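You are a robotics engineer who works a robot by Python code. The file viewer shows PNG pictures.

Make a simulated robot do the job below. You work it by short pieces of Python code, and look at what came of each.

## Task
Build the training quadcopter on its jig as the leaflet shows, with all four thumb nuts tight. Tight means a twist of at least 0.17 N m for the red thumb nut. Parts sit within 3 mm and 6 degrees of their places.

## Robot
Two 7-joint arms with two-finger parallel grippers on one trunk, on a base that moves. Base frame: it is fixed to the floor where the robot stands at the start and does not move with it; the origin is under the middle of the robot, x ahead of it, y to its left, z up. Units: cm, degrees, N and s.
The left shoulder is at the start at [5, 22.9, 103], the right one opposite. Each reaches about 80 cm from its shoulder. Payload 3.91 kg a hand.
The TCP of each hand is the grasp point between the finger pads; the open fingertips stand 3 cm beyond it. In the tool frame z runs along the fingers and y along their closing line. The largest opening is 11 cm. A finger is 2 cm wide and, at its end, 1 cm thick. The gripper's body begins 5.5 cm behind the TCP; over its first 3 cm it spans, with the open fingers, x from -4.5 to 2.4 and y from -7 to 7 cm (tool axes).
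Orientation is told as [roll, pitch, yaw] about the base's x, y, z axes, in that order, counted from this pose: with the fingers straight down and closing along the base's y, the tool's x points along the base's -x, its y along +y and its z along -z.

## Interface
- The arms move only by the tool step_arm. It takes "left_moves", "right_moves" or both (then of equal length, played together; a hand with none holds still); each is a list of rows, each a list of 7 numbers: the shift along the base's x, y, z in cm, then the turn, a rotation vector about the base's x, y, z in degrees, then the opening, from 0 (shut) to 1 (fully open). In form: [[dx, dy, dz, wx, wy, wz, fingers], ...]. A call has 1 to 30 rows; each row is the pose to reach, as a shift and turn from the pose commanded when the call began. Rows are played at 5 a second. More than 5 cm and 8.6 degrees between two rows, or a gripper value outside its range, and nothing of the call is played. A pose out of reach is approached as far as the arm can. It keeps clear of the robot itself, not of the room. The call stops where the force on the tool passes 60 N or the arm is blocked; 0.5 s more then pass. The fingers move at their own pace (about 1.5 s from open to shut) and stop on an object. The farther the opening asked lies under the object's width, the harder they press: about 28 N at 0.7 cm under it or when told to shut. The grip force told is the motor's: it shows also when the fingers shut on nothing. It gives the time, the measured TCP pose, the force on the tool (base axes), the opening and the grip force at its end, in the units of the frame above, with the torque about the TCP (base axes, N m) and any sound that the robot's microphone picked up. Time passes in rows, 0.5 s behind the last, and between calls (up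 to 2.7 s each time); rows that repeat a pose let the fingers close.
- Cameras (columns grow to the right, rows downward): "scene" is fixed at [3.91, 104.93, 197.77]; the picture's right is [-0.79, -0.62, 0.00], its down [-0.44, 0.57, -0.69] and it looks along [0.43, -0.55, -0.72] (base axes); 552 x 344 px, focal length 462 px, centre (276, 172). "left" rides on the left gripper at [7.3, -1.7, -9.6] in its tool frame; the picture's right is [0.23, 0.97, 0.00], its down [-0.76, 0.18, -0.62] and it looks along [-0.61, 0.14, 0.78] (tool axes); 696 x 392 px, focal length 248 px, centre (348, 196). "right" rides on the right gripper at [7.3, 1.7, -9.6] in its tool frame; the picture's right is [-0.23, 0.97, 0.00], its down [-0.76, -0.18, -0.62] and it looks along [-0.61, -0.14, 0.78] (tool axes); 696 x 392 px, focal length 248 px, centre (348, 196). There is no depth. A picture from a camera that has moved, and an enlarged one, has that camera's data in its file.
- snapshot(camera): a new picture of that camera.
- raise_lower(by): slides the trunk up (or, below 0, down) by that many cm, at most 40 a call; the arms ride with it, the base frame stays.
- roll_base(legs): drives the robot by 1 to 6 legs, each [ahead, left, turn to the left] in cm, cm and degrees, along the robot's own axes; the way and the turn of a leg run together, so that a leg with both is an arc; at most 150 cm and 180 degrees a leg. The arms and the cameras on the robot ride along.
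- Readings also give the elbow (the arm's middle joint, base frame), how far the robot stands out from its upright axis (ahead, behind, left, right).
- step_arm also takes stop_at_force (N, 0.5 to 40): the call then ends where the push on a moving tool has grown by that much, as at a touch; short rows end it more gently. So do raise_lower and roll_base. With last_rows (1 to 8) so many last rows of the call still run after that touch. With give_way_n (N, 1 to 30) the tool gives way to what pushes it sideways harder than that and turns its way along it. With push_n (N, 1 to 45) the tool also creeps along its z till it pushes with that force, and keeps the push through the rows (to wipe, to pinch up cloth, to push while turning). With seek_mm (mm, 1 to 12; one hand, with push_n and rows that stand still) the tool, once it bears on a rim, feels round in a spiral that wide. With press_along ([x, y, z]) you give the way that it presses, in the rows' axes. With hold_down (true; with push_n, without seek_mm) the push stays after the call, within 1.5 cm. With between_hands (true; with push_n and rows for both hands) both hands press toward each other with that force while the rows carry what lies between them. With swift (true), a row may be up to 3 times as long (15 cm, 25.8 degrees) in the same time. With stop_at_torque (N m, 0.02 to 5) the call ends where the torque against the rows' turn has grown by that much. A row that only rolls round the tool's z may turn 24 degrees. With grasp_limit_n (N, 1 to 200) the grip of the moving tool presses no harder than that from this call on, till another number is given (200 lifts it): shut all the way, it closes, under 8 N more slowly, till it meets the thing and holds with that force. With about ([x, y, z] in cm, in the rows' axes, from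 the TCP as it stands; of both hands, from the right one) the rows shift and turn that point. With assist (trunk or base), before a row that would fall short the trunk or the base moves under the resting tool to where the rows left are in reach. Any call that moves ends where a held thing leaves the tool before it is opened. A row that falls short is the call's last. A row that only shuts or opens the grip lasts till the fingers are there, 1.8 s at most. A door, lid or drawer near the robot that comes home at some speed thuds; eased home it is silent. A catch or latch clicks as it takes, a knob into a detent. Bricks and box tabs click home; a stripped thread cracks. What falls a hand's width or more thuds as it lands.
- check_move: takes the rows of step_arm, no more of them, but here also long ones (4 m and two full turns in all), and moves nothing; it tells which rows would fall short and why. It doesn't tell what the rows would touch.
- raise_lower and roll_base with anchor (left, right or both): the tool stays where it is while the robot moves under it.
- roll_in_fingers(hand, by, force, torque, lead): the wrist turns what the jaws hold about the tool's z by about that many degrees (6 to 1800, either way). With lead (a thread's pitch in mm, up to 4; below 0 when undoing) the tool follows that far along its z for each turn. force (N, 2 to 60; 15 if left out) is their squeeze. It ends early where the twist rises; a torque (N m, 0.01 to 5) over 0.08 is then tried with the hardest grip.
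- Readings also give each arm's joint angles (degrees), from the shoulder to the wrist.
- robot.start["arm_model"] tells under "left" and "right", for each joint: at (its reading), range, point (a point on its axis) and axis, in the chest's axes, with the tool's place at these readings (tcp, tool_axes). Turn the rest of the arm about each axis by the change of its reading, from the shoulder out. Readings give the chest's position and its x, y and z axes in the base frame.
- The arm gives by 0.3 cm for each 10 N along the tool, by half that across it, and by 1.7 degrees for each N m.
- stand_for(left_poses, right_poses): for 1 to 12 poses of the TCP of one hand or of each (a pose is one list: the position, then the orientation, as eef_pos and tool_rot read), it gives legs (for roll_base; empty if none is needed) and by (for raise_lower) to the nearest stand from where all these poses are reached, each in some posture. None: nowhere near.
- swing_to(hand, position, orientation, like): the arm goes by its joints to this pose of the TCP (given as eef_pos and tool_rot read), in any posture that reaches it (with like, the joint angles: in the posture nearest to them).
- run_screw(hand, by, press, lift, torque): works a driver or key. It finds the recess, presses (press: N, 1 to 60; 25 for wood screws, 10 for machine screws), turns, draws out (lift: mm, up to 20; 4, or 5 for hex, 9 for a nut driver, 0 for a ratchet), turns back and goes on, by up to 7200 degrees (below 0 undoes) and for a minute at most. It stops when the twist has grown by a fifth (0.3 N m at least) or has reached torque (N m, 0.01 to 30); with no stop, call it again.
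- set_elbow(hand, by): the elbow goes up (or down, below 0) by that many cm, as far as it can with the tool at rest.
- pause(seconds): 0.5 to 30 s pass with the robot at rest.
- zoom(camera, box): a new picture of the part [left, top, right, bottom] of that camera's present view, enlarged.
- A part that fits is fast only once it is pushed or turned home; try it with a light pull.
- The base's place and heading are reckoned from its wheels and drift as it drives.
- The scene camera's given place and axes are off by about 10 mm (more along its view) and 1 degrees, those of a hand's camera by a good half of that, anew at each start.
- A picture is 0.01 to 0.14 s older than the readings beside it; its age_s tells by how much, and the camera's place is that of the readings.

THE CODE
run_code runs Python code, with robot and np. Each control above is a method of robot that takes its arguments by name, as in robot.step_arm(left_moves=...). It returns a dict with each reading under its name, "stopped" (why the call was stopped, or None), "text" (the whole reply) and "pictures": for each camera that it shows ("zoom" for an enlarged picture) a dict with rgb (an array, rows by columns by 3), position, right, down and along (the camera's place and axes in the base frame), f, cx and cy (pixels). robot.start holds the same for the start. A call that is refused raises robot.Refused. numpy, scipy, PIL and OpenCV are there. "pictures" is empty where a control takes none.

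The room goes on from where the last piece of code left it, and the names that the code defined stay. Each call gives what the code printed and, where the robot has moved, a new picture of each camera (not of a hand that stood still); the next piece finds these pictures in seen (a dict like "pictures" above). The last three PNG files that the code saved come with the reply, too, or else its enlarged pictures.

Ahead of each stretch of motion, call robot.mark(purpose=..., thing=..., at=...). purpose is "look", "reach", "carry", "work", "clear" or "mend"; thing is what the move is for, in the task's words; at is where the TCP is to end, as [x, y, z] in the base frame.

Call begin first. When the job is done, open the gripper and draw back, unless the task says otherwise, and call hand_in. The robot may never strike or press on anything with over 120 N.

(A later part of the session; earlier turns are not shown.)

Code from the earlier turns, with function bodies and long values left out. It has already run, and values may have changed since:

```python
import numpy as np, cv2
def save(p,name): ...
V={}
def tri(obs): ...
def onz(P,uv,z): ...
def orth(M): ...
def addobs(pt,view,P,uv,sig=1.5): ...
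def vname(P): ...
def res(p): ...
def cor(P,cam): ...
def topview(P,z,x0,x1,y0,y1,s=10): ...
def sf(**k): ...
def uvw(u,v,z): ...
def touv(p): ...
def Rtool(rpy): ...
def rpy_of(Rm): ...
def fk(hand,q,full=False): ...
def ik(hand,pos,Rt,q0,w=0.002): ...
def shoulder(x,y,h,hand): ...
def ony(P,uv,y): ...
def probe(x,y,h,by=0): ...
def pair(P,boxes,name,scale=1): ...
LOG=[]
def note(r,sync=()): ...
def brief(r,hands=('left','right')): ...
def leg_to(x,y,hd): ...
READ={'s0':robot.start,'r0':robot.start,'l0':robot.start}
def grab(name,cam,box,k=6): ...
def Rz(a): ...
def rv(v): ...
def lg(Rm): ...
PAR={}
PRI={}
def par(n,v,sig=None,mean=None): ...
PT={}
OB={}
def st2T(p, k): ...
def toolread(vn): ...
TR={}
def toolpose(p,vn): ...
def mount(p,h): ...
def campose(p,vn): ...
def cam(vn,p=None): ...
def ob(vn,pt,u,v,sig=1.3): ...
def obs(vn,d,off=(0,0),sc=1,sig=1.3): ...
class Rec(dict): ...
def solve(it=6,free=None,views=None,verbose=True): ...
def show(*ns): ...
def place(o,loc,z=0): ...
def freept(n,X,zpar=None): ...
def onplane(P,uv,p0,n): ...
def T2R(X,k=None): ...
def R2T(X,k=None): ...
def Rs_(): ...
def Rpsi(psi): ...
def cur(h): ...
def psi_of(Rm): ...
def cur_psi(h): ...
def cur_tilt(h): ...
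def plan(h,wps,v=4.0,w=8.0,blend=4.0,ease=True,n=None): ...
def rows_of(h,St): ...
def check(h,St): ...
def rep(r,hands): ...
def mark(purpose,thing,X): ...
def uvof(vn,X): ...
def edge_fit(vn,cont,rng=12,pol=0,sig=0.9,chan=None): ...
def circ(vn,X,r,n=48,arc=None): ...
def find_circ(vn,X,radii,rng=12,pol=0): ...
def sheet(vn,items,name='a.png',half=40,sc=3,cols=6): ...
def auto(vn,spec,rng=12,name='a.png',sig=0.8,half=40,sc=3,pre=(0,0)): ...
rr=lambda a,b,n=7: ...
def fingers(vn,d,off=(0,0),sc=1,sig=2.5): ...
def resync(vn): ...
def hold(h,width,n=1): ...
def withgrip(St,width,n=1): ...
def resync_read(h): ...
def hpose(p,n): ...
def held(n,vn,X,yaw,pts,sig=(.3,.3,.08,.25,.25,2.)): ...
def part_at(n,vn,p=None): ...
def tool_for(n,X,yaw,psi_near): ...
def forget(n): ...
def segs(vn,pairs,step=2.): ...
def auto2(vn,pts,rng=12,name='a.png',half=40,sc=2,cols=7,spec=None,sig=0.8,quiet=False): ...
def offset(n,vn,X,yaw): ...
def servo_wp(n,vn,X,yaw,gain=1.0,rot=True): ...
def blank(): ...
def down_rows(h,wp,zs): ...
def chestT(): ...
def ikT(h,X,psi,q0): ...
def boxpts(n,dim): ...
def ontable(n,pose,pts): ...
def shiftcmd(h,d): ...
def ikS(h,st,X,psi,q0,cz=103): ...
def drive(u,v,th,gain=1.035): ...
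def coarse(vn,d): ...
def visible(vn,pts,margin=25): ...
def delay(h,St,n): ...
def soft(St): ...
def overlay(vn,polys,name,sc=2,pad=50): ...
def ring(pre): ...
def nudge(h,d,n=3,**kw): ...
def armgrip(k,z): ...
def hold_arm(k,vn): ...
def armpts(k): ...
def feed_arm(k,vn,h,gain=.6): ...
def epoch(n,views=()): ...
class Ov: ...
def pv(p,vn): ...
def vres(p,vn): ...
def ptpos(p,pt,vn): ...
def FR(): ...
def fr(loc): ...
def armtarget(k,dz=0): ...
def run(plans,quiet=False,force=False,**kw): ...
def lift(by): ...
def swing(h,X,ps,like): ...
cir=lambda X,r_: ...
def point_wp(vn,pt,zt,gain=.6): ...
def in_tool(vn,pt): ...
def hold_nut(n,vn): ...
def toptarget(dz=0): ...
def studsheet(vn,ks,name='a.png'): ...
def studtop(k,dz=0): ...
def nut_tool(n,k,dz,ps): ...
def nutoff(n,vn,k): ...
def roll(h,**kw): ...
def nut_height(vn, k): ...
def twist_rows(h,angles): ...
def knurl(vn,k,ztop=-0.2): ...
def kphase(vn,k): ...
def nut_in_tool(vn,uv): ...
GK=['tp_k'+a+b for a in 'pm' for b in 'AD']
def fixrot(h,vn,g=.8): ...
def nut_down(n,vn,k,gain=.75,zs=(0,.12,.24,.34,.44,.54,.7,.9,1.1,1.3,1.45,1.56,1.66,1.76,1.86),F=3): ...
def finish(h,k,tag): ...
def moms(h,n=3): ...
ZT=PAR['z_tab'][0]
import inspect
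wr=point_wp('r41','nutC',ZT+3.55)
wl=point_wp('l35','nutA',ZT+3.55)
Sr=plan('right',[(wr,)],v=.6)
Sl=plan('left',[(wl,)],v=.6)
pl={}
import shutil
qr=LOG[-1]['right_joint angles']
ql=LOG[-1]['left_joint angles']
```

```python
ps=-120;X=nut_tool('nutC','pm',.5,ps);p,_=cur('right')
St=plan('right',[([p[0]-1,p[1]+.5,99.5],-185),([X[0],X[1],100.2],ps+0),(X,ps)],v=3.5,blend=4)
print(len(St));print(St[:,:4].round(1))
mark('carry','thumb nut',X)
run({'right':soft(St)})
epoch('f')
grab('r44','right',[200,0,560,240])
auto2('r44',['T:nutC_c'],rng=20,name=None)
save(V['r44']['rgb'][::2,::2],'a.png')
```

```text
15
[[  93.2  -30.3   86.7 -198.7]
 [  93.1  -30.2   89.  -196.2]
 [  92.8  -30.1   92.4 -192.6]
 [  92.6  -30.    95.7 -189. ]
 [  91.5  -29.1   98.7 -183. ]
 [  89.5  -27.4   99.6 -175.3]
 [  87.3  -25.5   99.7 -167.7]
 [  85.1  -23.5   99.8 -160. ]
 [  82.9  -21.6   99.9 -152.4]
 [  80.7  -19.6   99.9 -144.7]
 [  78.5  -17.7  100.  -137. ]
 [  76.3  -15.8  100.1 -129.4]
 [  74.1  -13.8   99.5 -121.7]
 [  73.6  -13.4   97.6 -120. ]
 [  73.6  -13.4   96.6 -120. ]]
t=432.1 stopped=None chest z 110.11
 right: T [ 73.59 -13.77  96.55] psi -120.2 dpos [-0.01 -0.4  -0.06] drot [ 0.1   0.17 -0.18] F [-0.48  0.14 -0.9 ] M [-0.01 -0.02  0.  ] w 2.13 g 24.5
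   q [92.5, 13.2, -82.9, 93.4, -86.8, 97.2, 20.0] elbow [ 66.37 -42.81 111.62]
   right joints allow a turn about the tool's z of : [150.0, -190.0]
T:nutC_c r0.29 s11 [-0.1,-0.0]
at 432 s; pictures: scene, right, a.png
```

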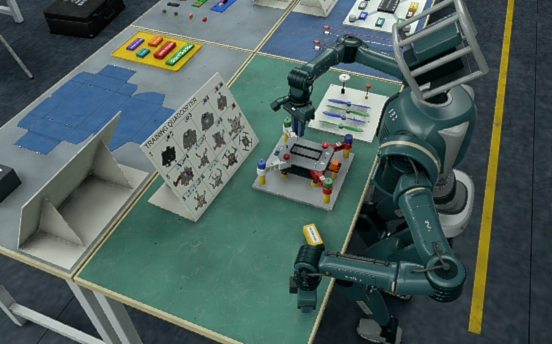

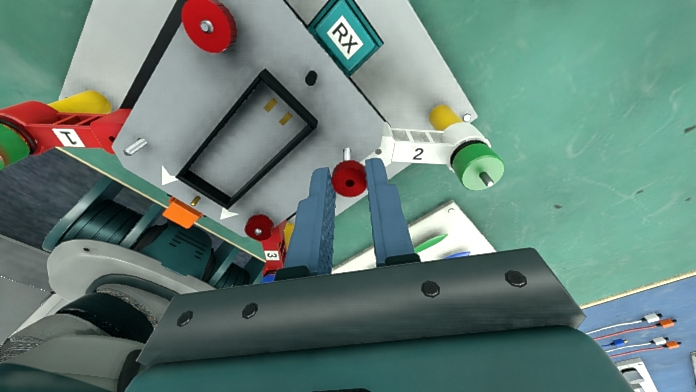

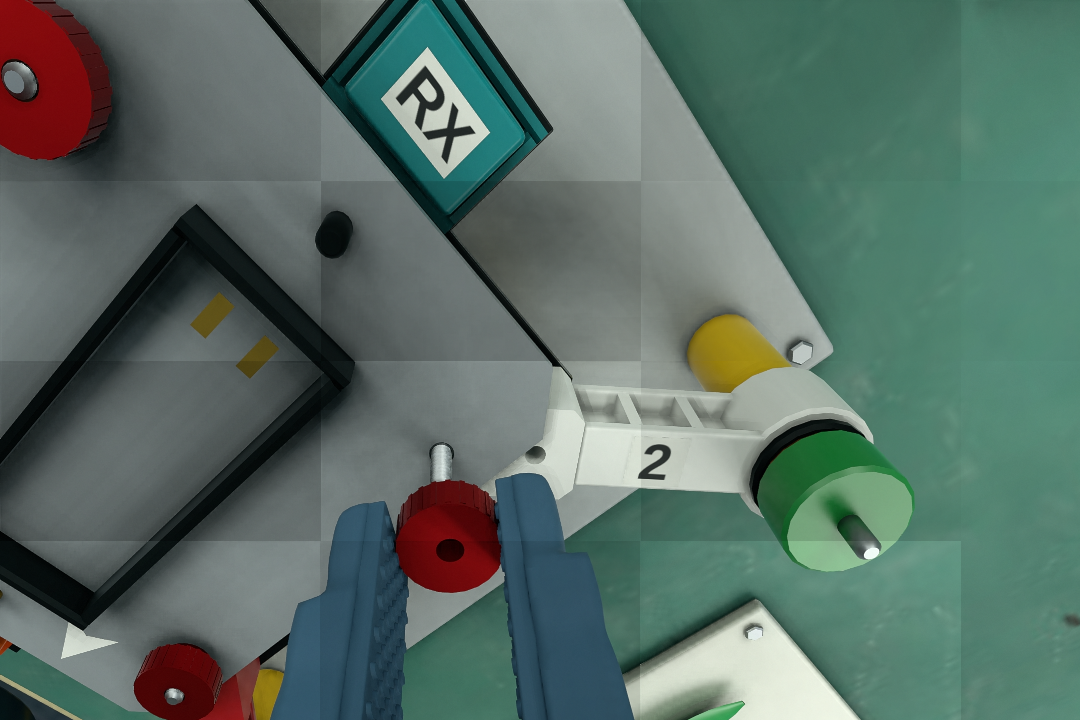

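```python
OB.pop('r44');TR.pop('r44',None)
grab('r44','right',[110,0,520,250])
auto2('r44',['T:nutC_c'],rng=20,name=None)
auto2('r44',GK+['tp_apt','tp_amt','tp_amp','tp_amm','tp_app','tp_apm','stud_mp','stud_pp','stud_mm','tp_n'],rng=14,name='a.png',half=45,sc=2,cols=5)
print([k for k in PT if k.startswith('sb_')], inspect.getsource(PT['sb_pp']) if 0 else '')
```

```text
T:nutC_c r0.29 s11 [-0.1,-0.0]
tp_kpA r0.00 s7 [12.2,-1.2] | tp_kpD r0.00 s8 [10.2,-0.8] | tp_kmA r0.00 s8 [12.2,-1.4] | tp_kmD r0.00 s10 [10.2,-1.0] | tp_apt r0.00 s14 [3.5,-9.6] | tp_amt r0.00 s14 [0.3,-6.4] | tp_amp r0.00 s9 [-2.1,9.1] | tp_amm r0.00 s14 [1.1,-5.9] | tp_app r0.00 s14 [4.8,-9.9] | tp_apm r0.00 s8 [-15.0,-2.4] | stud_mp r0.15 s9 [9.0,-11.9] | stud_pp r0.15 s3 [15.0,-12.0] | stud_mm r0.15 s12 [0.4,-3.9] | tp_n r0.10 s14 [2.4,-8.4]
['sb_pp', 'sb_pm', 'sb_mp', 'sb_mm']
at 432 s; pictures: a.png
```

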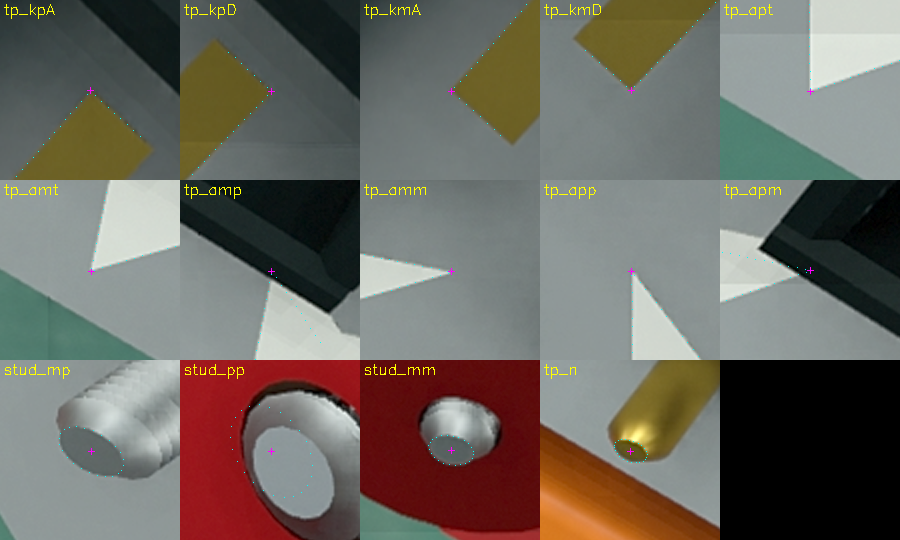

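```python
for k in('tp_amp','tp_apm','stud_pp'): OB['r44'].pop(k)
solve(3,verbose=0)
auto2('r44',['stud_pp'],rng=25,name='a.png',half=60,sc=2)
solve(3)
nutoff('nutC','r44','pm');print(PAR['df_f'],PAR['v_r44'])
overlay('r44',[cir(studtop('pm',-1.6),.25),cir(studtop('pm',-1.6),.3),cir(studtop('pm',0),.15)],'b.png',3,90)
```

```text
stud_pp r0.15 s15 [-0.4,-0.1]
r43 1 rms 0.05 []
l37 1 rms 0.02 []
r44 13 rms 0.50 []
nutC bottom minus stud tip [-0.03 -0.31  0.52] tool tilt [0.29 0.18] tool-cmd [-0.05 -0.37  0.02]
[-0.   -0.01 -0.3 ] [-0.04  0.05  0.06  0.07  0.07  0.34]
at 432 s; pictures: a.png, b.png
```

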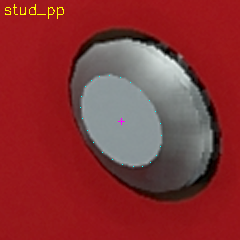

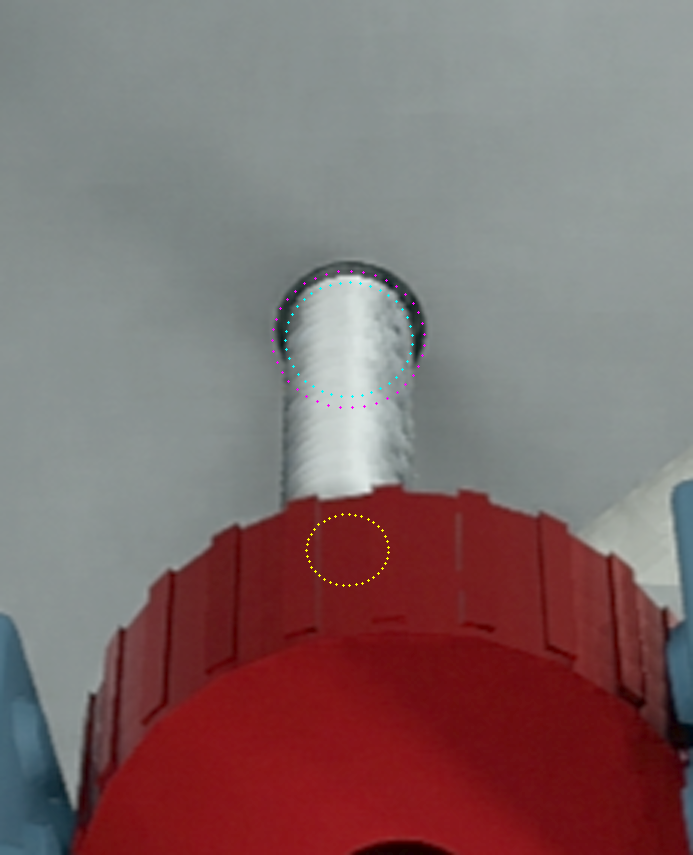

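```python
d=nutoff('nutC','r44','pm');fixrot('right','r44');pc,_=cur('right')
wp=(pc-[.8*d[0]-.01,.8*d[1]-.02,d[2]-.25],None,None,(0,0))
run({'right':down_rows('right',wp,(-.1,0))})
grab('r45','right',[110,0,520,250])
P45=GK+['tp_apt','tp_amt','tp_amm','tp_app','stud_mp','stud_pp','stud_mm','tp_n']
PAR['v_r45']=PAR['v_r44'].copy();PRI['v_r45']=(np.zeros(6),np.array([.05]*3+[.08]*3))
auto2('r45',['T:nutC_c']+P45,rng=20,name='a.png',half=45,sc=2,cols=5)
solve(3);nutoff('nutC','r45','pm')
overlay('r45',[cir(studtop('pm',-1.6),.25),cir(studtop('pm',-1.6),.3),cir(studtop('pm',0),.15)],'b.png',3,90)
```

```text
nutC bottom minus stud tip [-0.03 -0.31  0.52] tool tilt [0.29 0.18] tool-cmd [-0.05 -0.37  0.02]
t=432.9 stopped=None chest z 110.1
 right: T [ 73.43 -13.36  96.43] psi -120.1 dpos [-0.21 -0.28  0.09] drot [ 0.1   0.17 -0.31] F [ 0.23 -0.28  0.1 ] M [ 0.02 -0.01 -0.01] w 2.13 g 23.8
   q [92.4, 12.7, -83.1, 93.1, -87.0, 97.1, 20.1] elbow [ 66.6  -42.44 111.62]
   right joints allow a turn about the tool's z of : [150.0, -190.0]
T:nutC_c r0.29 s11 [-0.1,-0.0] | tp_kpA r0.00 s8 [-14.3,-0.6] | tp_kpD r0.00 s8 [-13.6,-0.3] | tp_kmA r0.00 s9 [-14.1,-0.7] | tp_kmD r0.00 s10 [-13.4,-0.4] | tp_apt r0.00 s13 [-13.0,0.2] | tp_amt r0.00 s14 [-11.6,0.6] | tp_amm r0.00 s15 [-11.2,0.5] | tp_app r0.00 s15 [-13.4,-0.1] | stud_mp r0.15 s10 [-15.7,0.2] | stud_pp r0.15 s15 [-20.8,-2.3] | stud_mm r0.15 s11 [-11.1,1.1] | tp_n r0.10 s13 [-12.7,0.4]
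l37 1 rms 0.02 []
r44 13 rms 0.44 []
r45 13 rms 0.31 []
nutC bottom minus stud tip [-0.03 -0.05  0.32] tool tilt [0.27 0.18] tool-cmd [-0.11 -0.37  0.09]
at 433 s; pictures: scene, a.png, b.png
```

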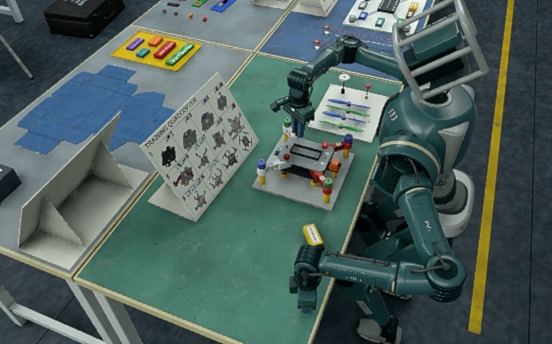

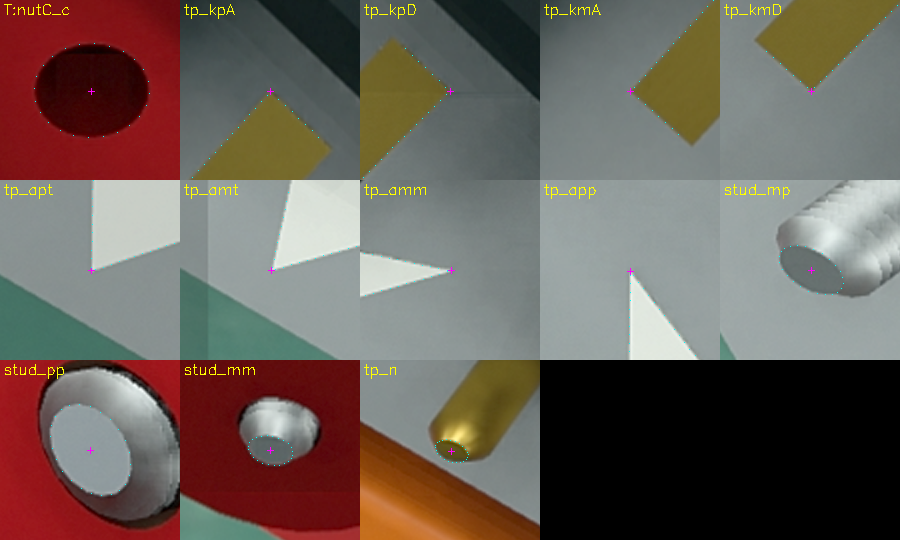

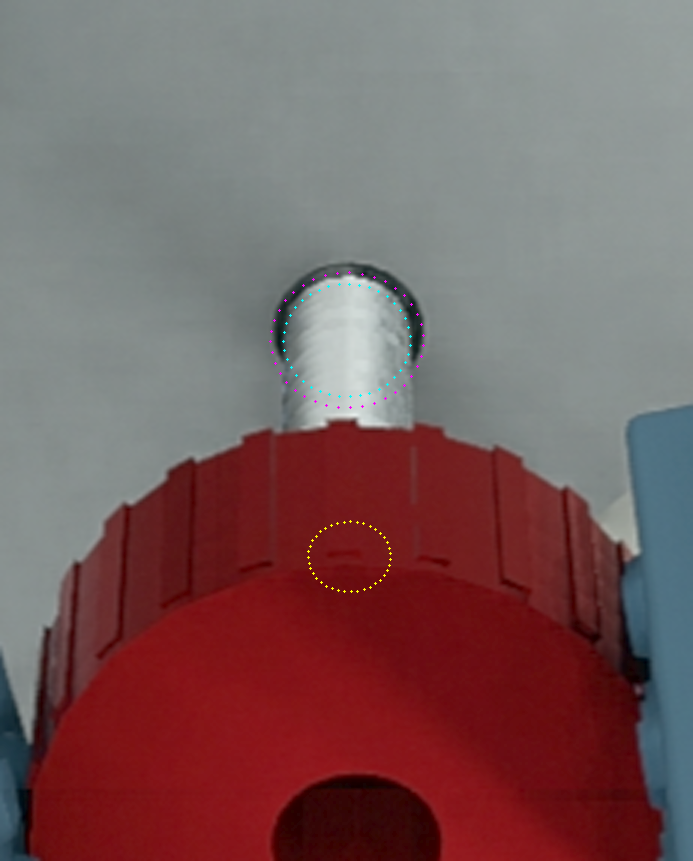

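```python
shiftcmd('right',[.01,.02,0])
r=nut_down('nutC','r45','pm')
grab('r46','right',[290,125,410,235]);cam('r46');nut_height('r46','pm')
```

```text
t=436.3 stopped=stopped in row 14 (right hand): the force on the tool changed by as much as was asked; the commanded pose now lies on the row's line, as far along as the tool got chest z 110.1
 right: T [ 73.55 -13.29  94.85] psi -120.1 dpos [0. 0. 0.] drot [0. 0. 0.] F [-0.4   0.43  0.1 ] M [ 0.05  0.01 -0.02] w 2.13 g 24.0
   q [91.0, 12.6, -84.4, 93.2, -88.6, 95.9, 20.2] elbow [ 66.69 -42.35 110.75]
   right joints allow a turn about the tool's z of : [150.0, -190.0]
   stopped in row 14 (right hand) : the force on the tool changed by as much as was asked; the commanded pose now lies on the row's line, as far along as the tool got
nut top minus stud tip 0.147 (home -0.2), sideways px 2.4
at 436 s; pictures: scene, right, b.png
```

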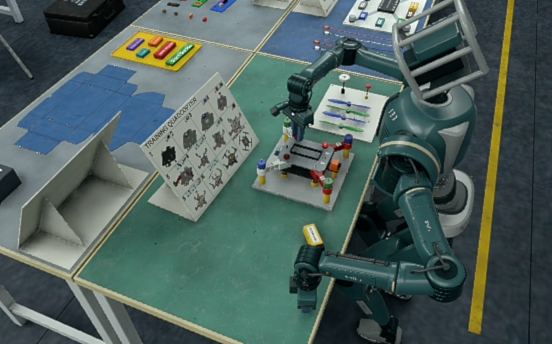

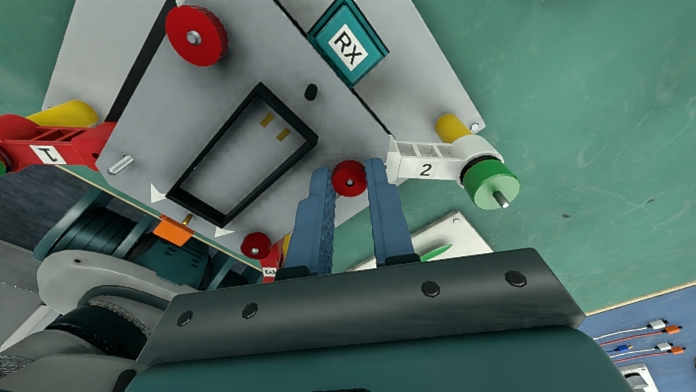

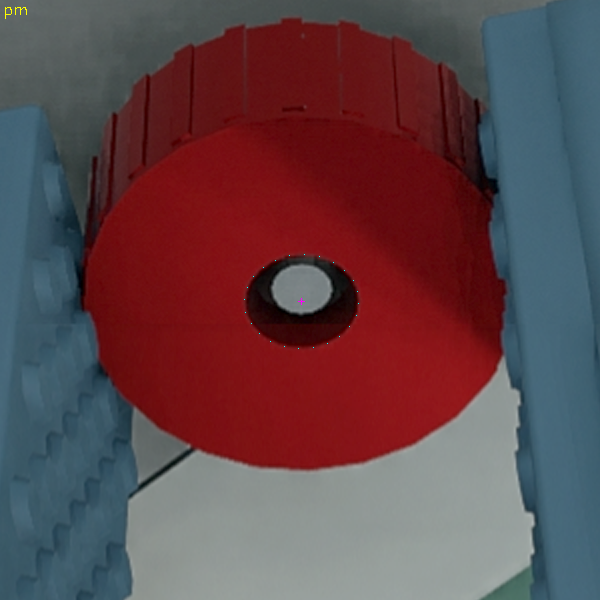

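```python
mark('work','thumb nut',cur('right')[0]-[0,0,.33])
r=roll('right',by=1700,force=15,torque=0.27,lead=0.8)
grab('r47','right',[290,125,410,235]);cam('r47');nut_height('r47','pm')
```

```text
t=500.7 stopped=None chest z 110.1
 right: T [ 73.64 -13.42  94.62] psi 109.6 dpos [0. 0. 0.] drot [0. 0. 0.] F [0.58 0.56 0.4 ] M [-0.02 -0.02  0.01] w 3.44 g 0.1
   q [90.2, 12.5, -84.0, 92.9, -89.0, 96.4, 150.3] elbow [ 66.42 -42.14 110.1 ]
   left_mean force : [-0.1, 0.27, -0.13]
   right_mean force : [-0.03, 0.31, -0.02]
   fingers rolled : 1210.0
   strokes : 8
nut top minus stud tip -0.143 (home -0.2), sideways px -4.7
at 501 s; pictures: scene, right, b.png
```

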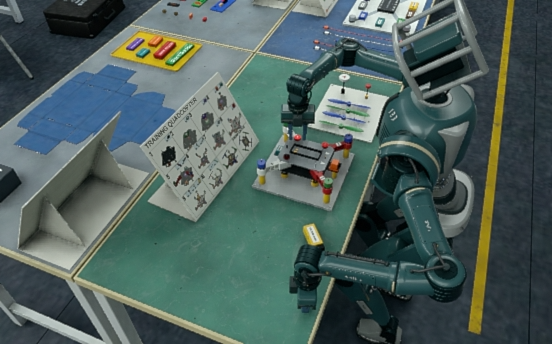

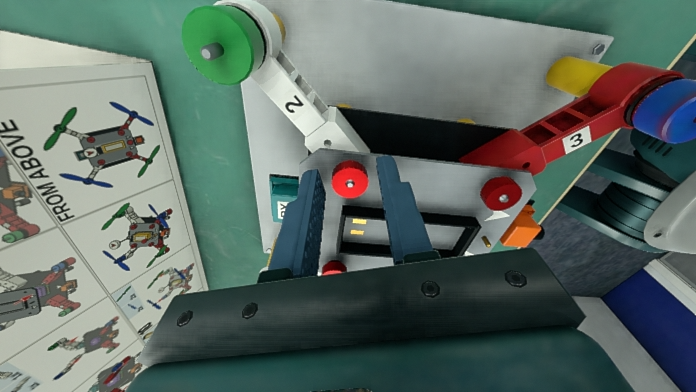

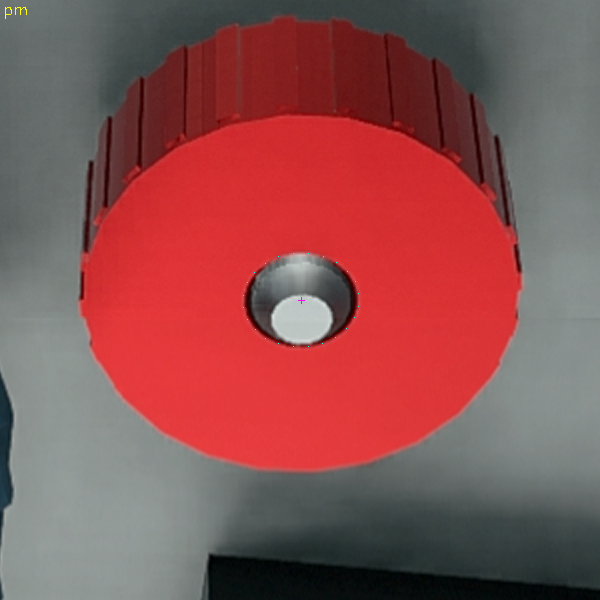

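```python
P=grab('r47L','right',[0,60,220,340]);save(np.ascontiguousarray(np.rot90(P['rgb'],1))[::1,::1],'a.png')
r=roll('right',by=450,force=15,torque=0.27,lead=0.8)
grab('r48','right',[290,125,410,235]);cam('r48');nut_height('r48','pm');print(r['text'][-600:])
```

```text
t=532.9 stopped=it turns too hard, or the strokes slip, at about 0.24 N m chest z 110.1
 right: T [ 73.69 -13.31  94.52] psi -173.3 dpos [0. 0. 0.] drot [0. 0. 0.] F [ 0.39  0.62 -0.2 ] M [0.01 0.04 0.  ] w 3.4 g 0.1
   q [90.0, 12.3, -83.7, 92.8, -89.4, 96.6, 73.2] elbow [ 66.52 -42.23 109.94]
   left_mean force : [-0.09, 0.01, -0.13]
   right_mean force : [-0.01, 0.13, 0.11]
   fingers rolled : 271.0
   strokes : 4
nut top minus stud tip -0.245 (home -0.2), sideways px -4.7
.3, -0.4, -157.0]
right_wrist_force: [0.2, 0.7, -0.2]
right_mean force: [-0.01, 0.13, 0.11]
right_moment: [0.0, 0.04, 0.0]
right_width: 3.4
right_finger_force: 0.1
right_joint angles: [90.0, 12.3, -83.7, 92.8, -89.4, 96.6, 73.2]
right_elbow: [77.07, -21.24, 109.94]
trunk travel left (down, up): [-32.0, 18.3]
robot x, y, heading: [35.18, -4.29, 15.3]
stands out: [52.7, 29.5, 60.5, 33.1]
chest position: [35.41, -4.3, 110.1]
chest axes: [[0.963, 0.2696, 0.0], [-0.2696, 0.963, 0.0], [0.0, 0.0, 1.0]]
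fingers rolled: 271.0
strokes: 4
stopped: it turns too hard, or the strokes slip, at about 0.24 N m
at 533 s; pictures: scene, right, a.png, b.png
```

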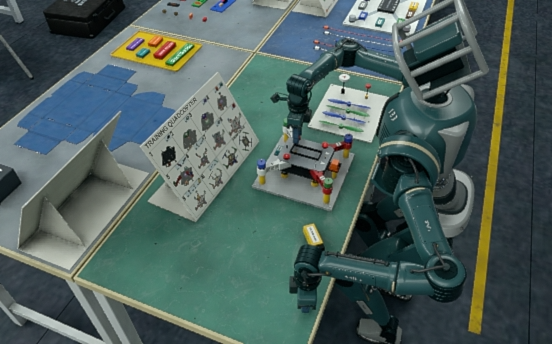

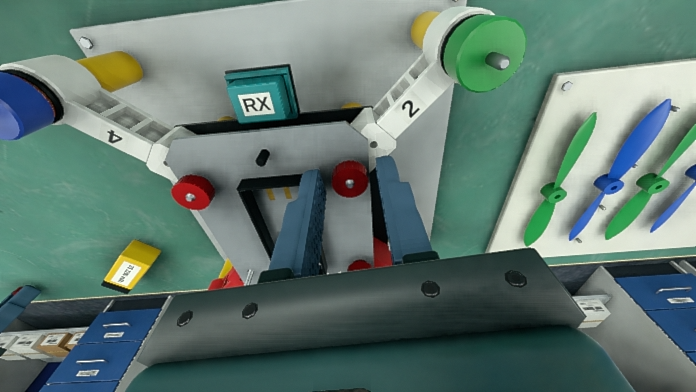

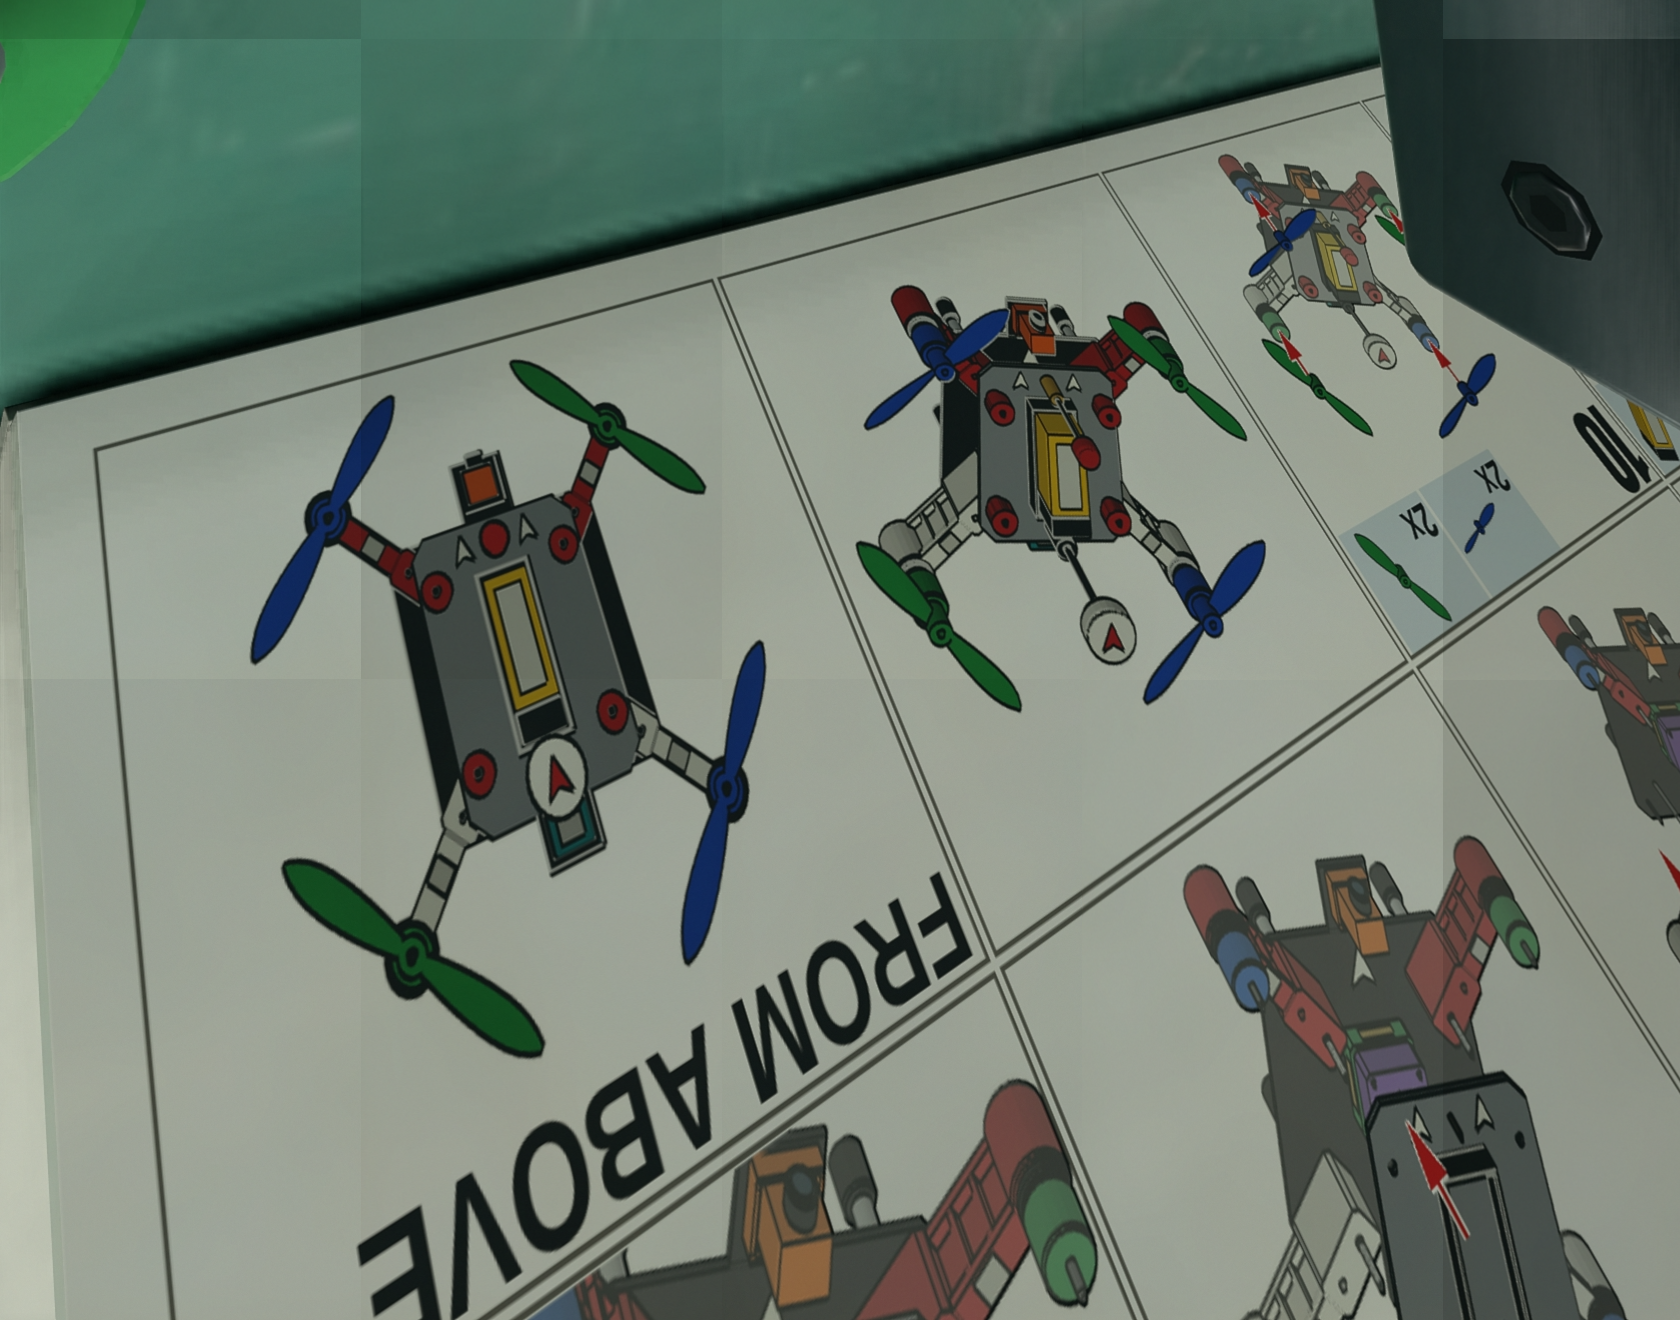

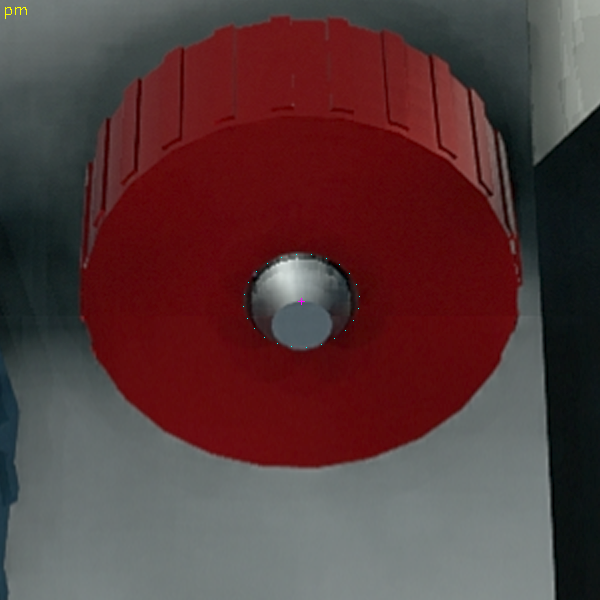

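```python
for vn in ['r34','r35','r36','r37','r38','r39']:
    try: print(vn,READ[vn]['t'],kphase(vn,'mm'),READ[vn]['right_moment'],READ[vn]['right_width'],READ[vn]['stopped'])
    except Exception as e: print(vn,e)
for vn in ['l26','l27','l28','l29','l30','l31','l32','l33']:
    try: print(vn,READ[vn]['t'],kphase(vn,'pp'),READ[vn]['left_moment'],READ[vn]['left_width'],READ[vn]['stopped'])
    except Exception as e: print(vn,e)
print(kphase('r48','pm'))
P=grab('r48w','right',[0,0,696,320])
```

```text
r34 204.3 (2.42, np.float64(179.4)) [0.01, -0.02, 0.01] 3.32 None
r35 277.1 (4.26, np.float64(159.6)) [-0.04, 0.0, -0.01] 3.35 it turns too hard, or the strokes slip, at about 0.21 N m
r36 278.1 (3.65, np.float64(159.5)) [0.0, -0.01, -0.03] 2.06 None
r37 286.6 (13.74, np.float64(145.1)) [0.02, 0.04, 0.06] 2.06 None
r38 288.6 (13.94, np.float64(145.0)) [0.0, 0.04, 0.08] 2.06 None
r39 291.6 (12.27, np.float64(125.3)) [0.03, -0.01, 0.2] 2.12 None
l26 370.1 (0.9, np.float64(119.1)) [0.0, -0.02, -0.02] 3.41 None
l27 401.2 (0.34, np.float64(-96.7)) [-0.02, -0.01, 0.0] 3.36 it turns too hard, or the strokes slip, at about 0.22 N m
l28 405.5 (8.76, np.float64(-116.7)) [-0.01, -0.02, 0.15] 2.09 None
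l29 407.0 (8.97, np.float64(-116.4)) [-0.07, 0.06, -0.06] 2.09 None
l30 408.1 (8.82, np.float64(-119.1)) [0.03, -0.02, -0.14] 2.09 stopped in row 3 (left hand): the torque grew by the amount asked; the commanded pose is now the measured one
l31 413.7 (7.89, np.float64(-128.8)) [-0.02, 0.02, 0.14] 2.04 None
l32 414.5 (7.9, np.float64(-134.5)) [-0.01, 0.0, 0.18] 2.1 None
l33 415.4 (7.38, np.float64(-140.4)) [0.02, 0.02, 0.19] 2.06 None
(14.75, np.float64(-173.2))
at 533 s; pictures: 1892_zoom.png, 1893_zoom.png, 1894_zoom.png
```

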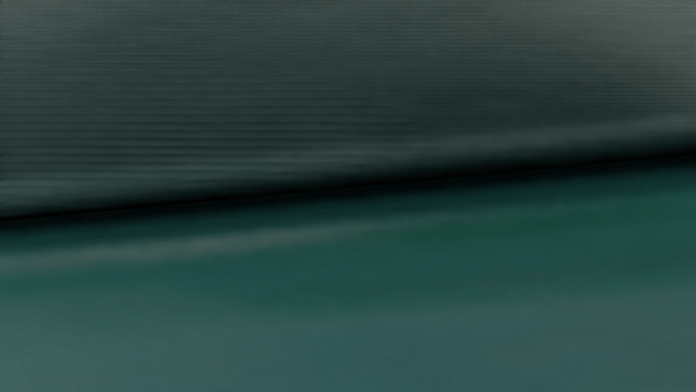

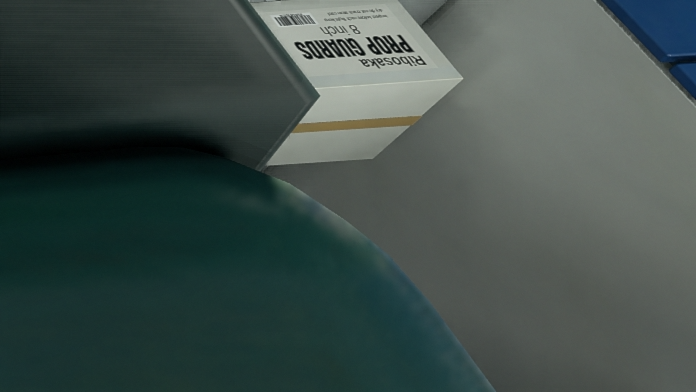

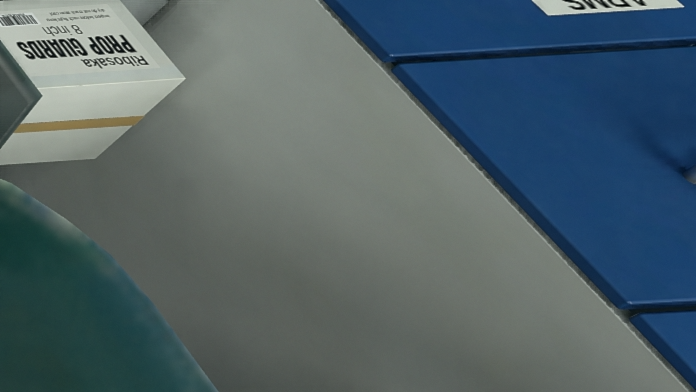

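```python
St=hold('right',0,4);tw=twist_rows('right',np.arange(1,13)*2.);tw[:,6]=0
r=run({'right':np.vstack([St,tw])})
grab('r49','right',[310,140,390,210]);print(kphase('r49','pm'),r['right_moment'],r['right_finger_force'])
```

```text
t=536.8 stopped=None chest z 110.1
 right: T [ 73.64 -13.34  94.53] psi 163.2 dpos [-0.05 -0.03  0.01] drot [0.18 0.11 0.5 ] F [-1.65  1.84 -0.8 ] M [0.05 0.05 0.2 ] w 2.1 g 28.3
   q [90.0, 12.5, -83.7, 93.0, -89.3, 96.4, 96.6] elbow [ 66.64 -42.33 110.11]
   right joints allow a turn about the tool's z of : [70.0, -260.0]
(8.84, np.float64(163.3)) [0.03, 0.06, 0.2] 28.3
at 537 s; pictures: scene, right, 1898_zoom.png, 1899_zoom.png
```

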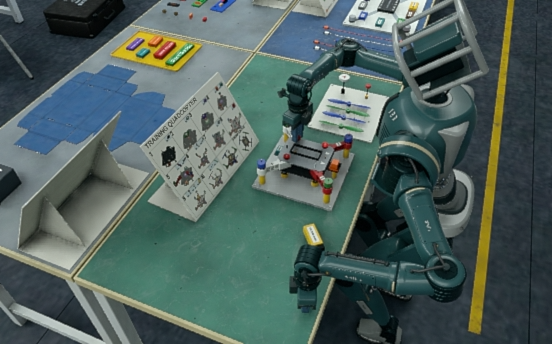

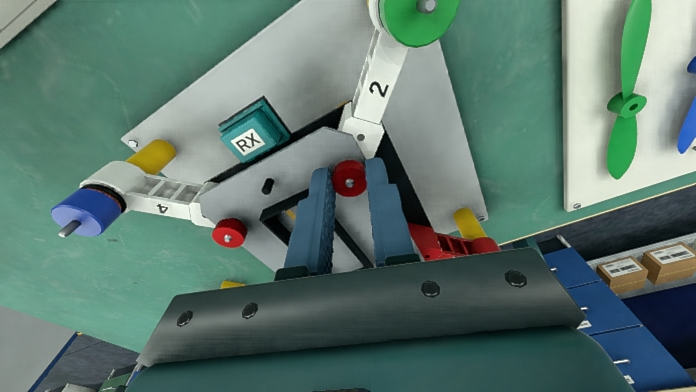

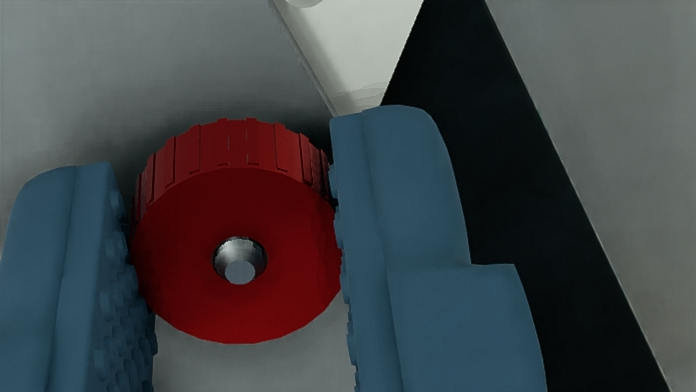

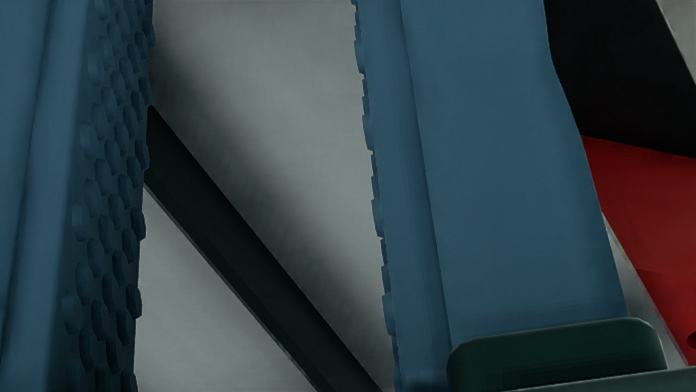

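```python
def vcrop(vn,X,half,sc=1):
    uv=uvof(vn,np.asarray(X,float));im=np.asarray(V[vn]['rgb']);H,W=im.shape[:2]
    l,t=int(max(uv[0]-half,0)),int(max(uv[1]-half,0));r_,b=int(min(uv[0]+half,W)),int(min(uv[1]+half,H))
    return im[t:b,l:r_],(l,t)
for vn in V:
    try:
        Q=cam(vn);H,W=Q['rgb'].shape[:2];out=[]
        for nm,X in(('gps',(69.3,-56.3,88)),('ant',(59.3,-56.4,86)),('bat',(56.2,19,84)),('prop2',(64.3,-40.3,84))):
            X=np.array(X);d=(X-Q['position'])@Q['along'];uv=uvof(vn,X)
            if d>0 and 0<uv[0]<W and 0<uv[1]<H: out.append(f'{nm} d{np.linalg.norm(X-Q["position"]):.0f} {uv.round(0)}')
        if out: print(vn,V[vn].get('box'),len(OB.get(vn,{})),Q['position'].round(0),out)
    except Exception as e: print(vn,e)
```

```text
s0 None 82 [ 34.  99. 197.] ['gps d193 [1704.  257.]', 'ant d193 [1844.  313.]', 'bat d141 [1519. 1191.]', 'prop2 d182 [1702.  459.]']
r0 None 21 [ 28. -17. 126.] ['gps d68 [ 731. 1637.]', 'ant d64 [ 587. 1467.]', 'bat d62 [2872.  362.]', 'prop2 d60 [ 997. 1370.]']
l0 None 21 [ 33.  12. 121.] ['gps d84 [ 146. 1027.]', 'bat d45 [2368.  538.]', 'prop2 d71 [594. 821.]']
r1 [0, 0, 660, 270] 54 [ 59.  -3. 126.] ['bat d47 [2956.  291.]']
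l1 [0, 0, 420, 240] 13 [ 39.  20. 121.] ['bat d41 [1561.  599.]']
r11 [160, 0, 696, 260] 8 [ 70. -23. 110.] ['prop2 d31 [1086. 1073.]']
r16 [130, 0, 600, 270] 14 [ 68. -10. 106.] ['bat d38 [1037. 1580.]']
r18 [30, 20, 640, 290] 9 [ 85. -26. 102.] ['prop2 d31 [ 855. 1219.]']
r22 [0, 0, 480, 290] 10 [ 72. -13. 111.] ['gps d49 [ 645. 1503.]', 'ant d52 [ 190. 1212.]', 'prop2 d39 [780. 857.]']
r26 [100, 0, 600, 250] 5 [ 69.  -7. 106.] ['prop2 d40 [ 461. 1433.]']
r31 [330, 0, 696, 260] 4 [ 44. -27. 111.] ['prop2 d36 [ 441. 1219.]']
r34 [30, 0, 500, 270] 9 [ 72. -15. 105.] ['bat d43 [ 451. 1431.]']
r40 [150, 0, 696, 240] 5 [ 83. -43. 111.] ['ant d37 [2944.  380.]', 'prop2 d33 [1808.  870.]']
r48w [0, 0, 696, 320] 0 [ 82. -14. 104.] ['bat d47 [ 751. 1626.]', 'prop2 d38 [3676. 1123.]']
at 537 s; pictures: none, as the robot has not moved
```

```python
def montage(ims,name,H=600):
    out=[]
    for im in ims:
        s_=H/im.shape[0];out.append(cv2.resize(np.ascontiguousarray(im),None,fx=s_,fy=s_,interpolation=cv2.INTER_CUBIC)[:H])
    save(np.hstack([np.pad(o,((0,H-o.shape[0]),(0,4),(0,0))) for o in out]),name)
grab('s1','scene',[290,50,400,150])
a=vcrop('r0',(64,-56.3,87),260);b=vcrop('r22',(64,-56.3,87),400);c=vcrop('r40',(62,-56.3,87),400)
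print(a[1],b[1],c[1],a[0].shape,b[0].shape,c[0].shape)
montage([a[0],b[0],c[0]],'a.png');save(V['s1']['rgb'],'b.png')
a=vcrop('l0',(56.2,19,84),260);b=vcrop('l1',(56.2,19,84),260);c=vcrop('r1',(56.2,19,84),260);d=vcrop('r48w',(56.2,19,84),260)
print(a[1],b[1],c[1],d[1])
montage([a[0],b[0],c[0],d[0]],'c.png',520)
```

```text
(397, 1290) (12, 955) (2545, 0) (510, 520, 3) (785, 800, 3) (661, 731, 3)
(2107, 278) (1300, 339) (2695, 30) (490, 1366)
at 537 s; pictures: a.png, b.png
```

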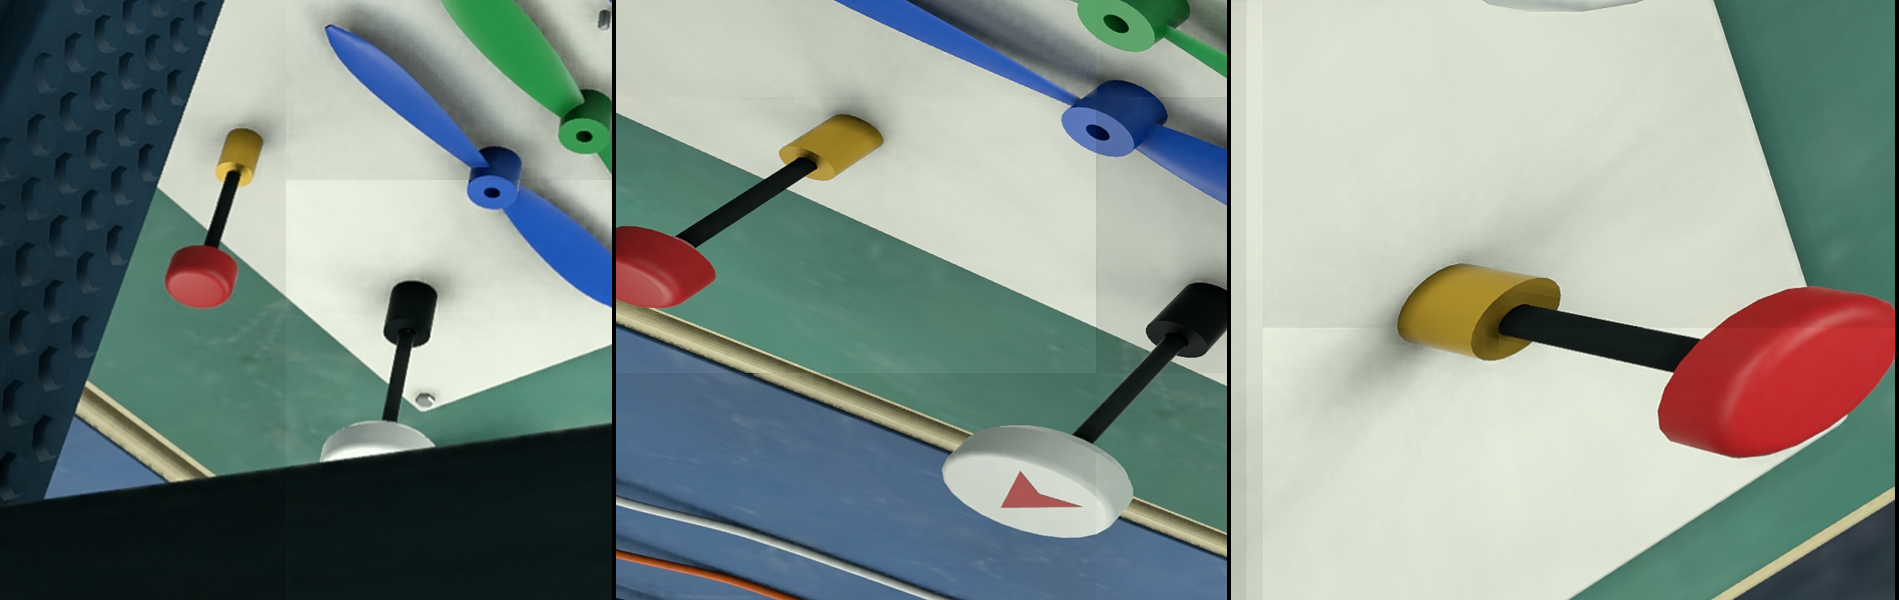

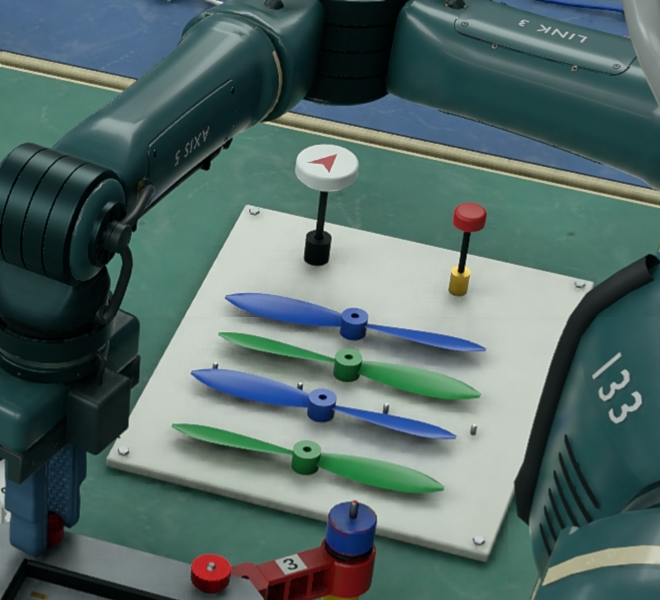

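```python
def pk(p,x0,sc,off): return (off[0]+(p[0]-x0)/sc,off[1]+p[1]/sc)
A0=lambda p:pk(p,0,600/510,(397,1290));A1=lambda p:pk(p,616,600/785,(12,955));A2=lambda p:pk(p,1231,600/661,(2545,0))
Q0,Q1,Q2,QS=cam('r0'),cam('r22'),cam('r40'),cam('s1')
print('ant base top',tri([(Q0,A0((234,174))),(Q1,A1((807,164))),(Q2,A2((1515,319)))]))
print('ant cap top',tri([(Q0,A0((198,287))),(Q2,A2((1805,385))),(QS,(470,211))]))
print('gps base top',tri([(Q0,A0((407,331))),(Q1,A1((1179,337))),(QS,(318,237))]))
x,e=tri([(Q1,A1((1037,495))),(QS,(326,161))]);print('gps top',x,e)
for nm,a_,b_ in(('tip',(1081,506),(338,153)),('w1',(1020,471),(329,171)),('w2',(1001,507),(307,163))):
    print(nm,onz(Q1,A1(a_),x[2]),onz(QS,b_,x[2]))
a=vcrop('l0',(56.2,19,84),260);b=vcrop('l1',(56.2,19,84),260);c=vcrop('r1',(56.2,19,84),260);d=vcrop('r48w',(56.2,19,84),260)
print([k[0].shape for k in(a,b,c,d)])
save(np.vstack([np.hstack([a[0][:520,:520],b[0][:520,:520]]),np.hstack([c[0][:520,:520],d[0][:520,:520]])]),'a.png')
```

```text
ant base top (array([ 59.35, -56.5 ,  84.39]), [0.01, 0.01, 0.01])
ant cap top (array([ 59.35, -56.45,  89.31]), [0.04, 0.01, 0.05])
gps base top (array([ 69.37, -56.45,  84.53]), [0.03, 0.06, 0.08])
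gps top [ 69.5  -56.7   90.55] [0.05, 0.05]
tip [ 70.51 -56.27  90.55] [ 69.06 -57.99  90.55]
w1 [ 68.8  -55.66  90.55] [ 69.02 -55.72  90.55]
w2 [ 68.93 -58.02  90.55] [ 70.66 -56.08  90.55]
[(520, 520, 3), (520, 520, 3), (520, 520, 3), (520, 520, 3)]
at 537 s; pictures: a.png
```

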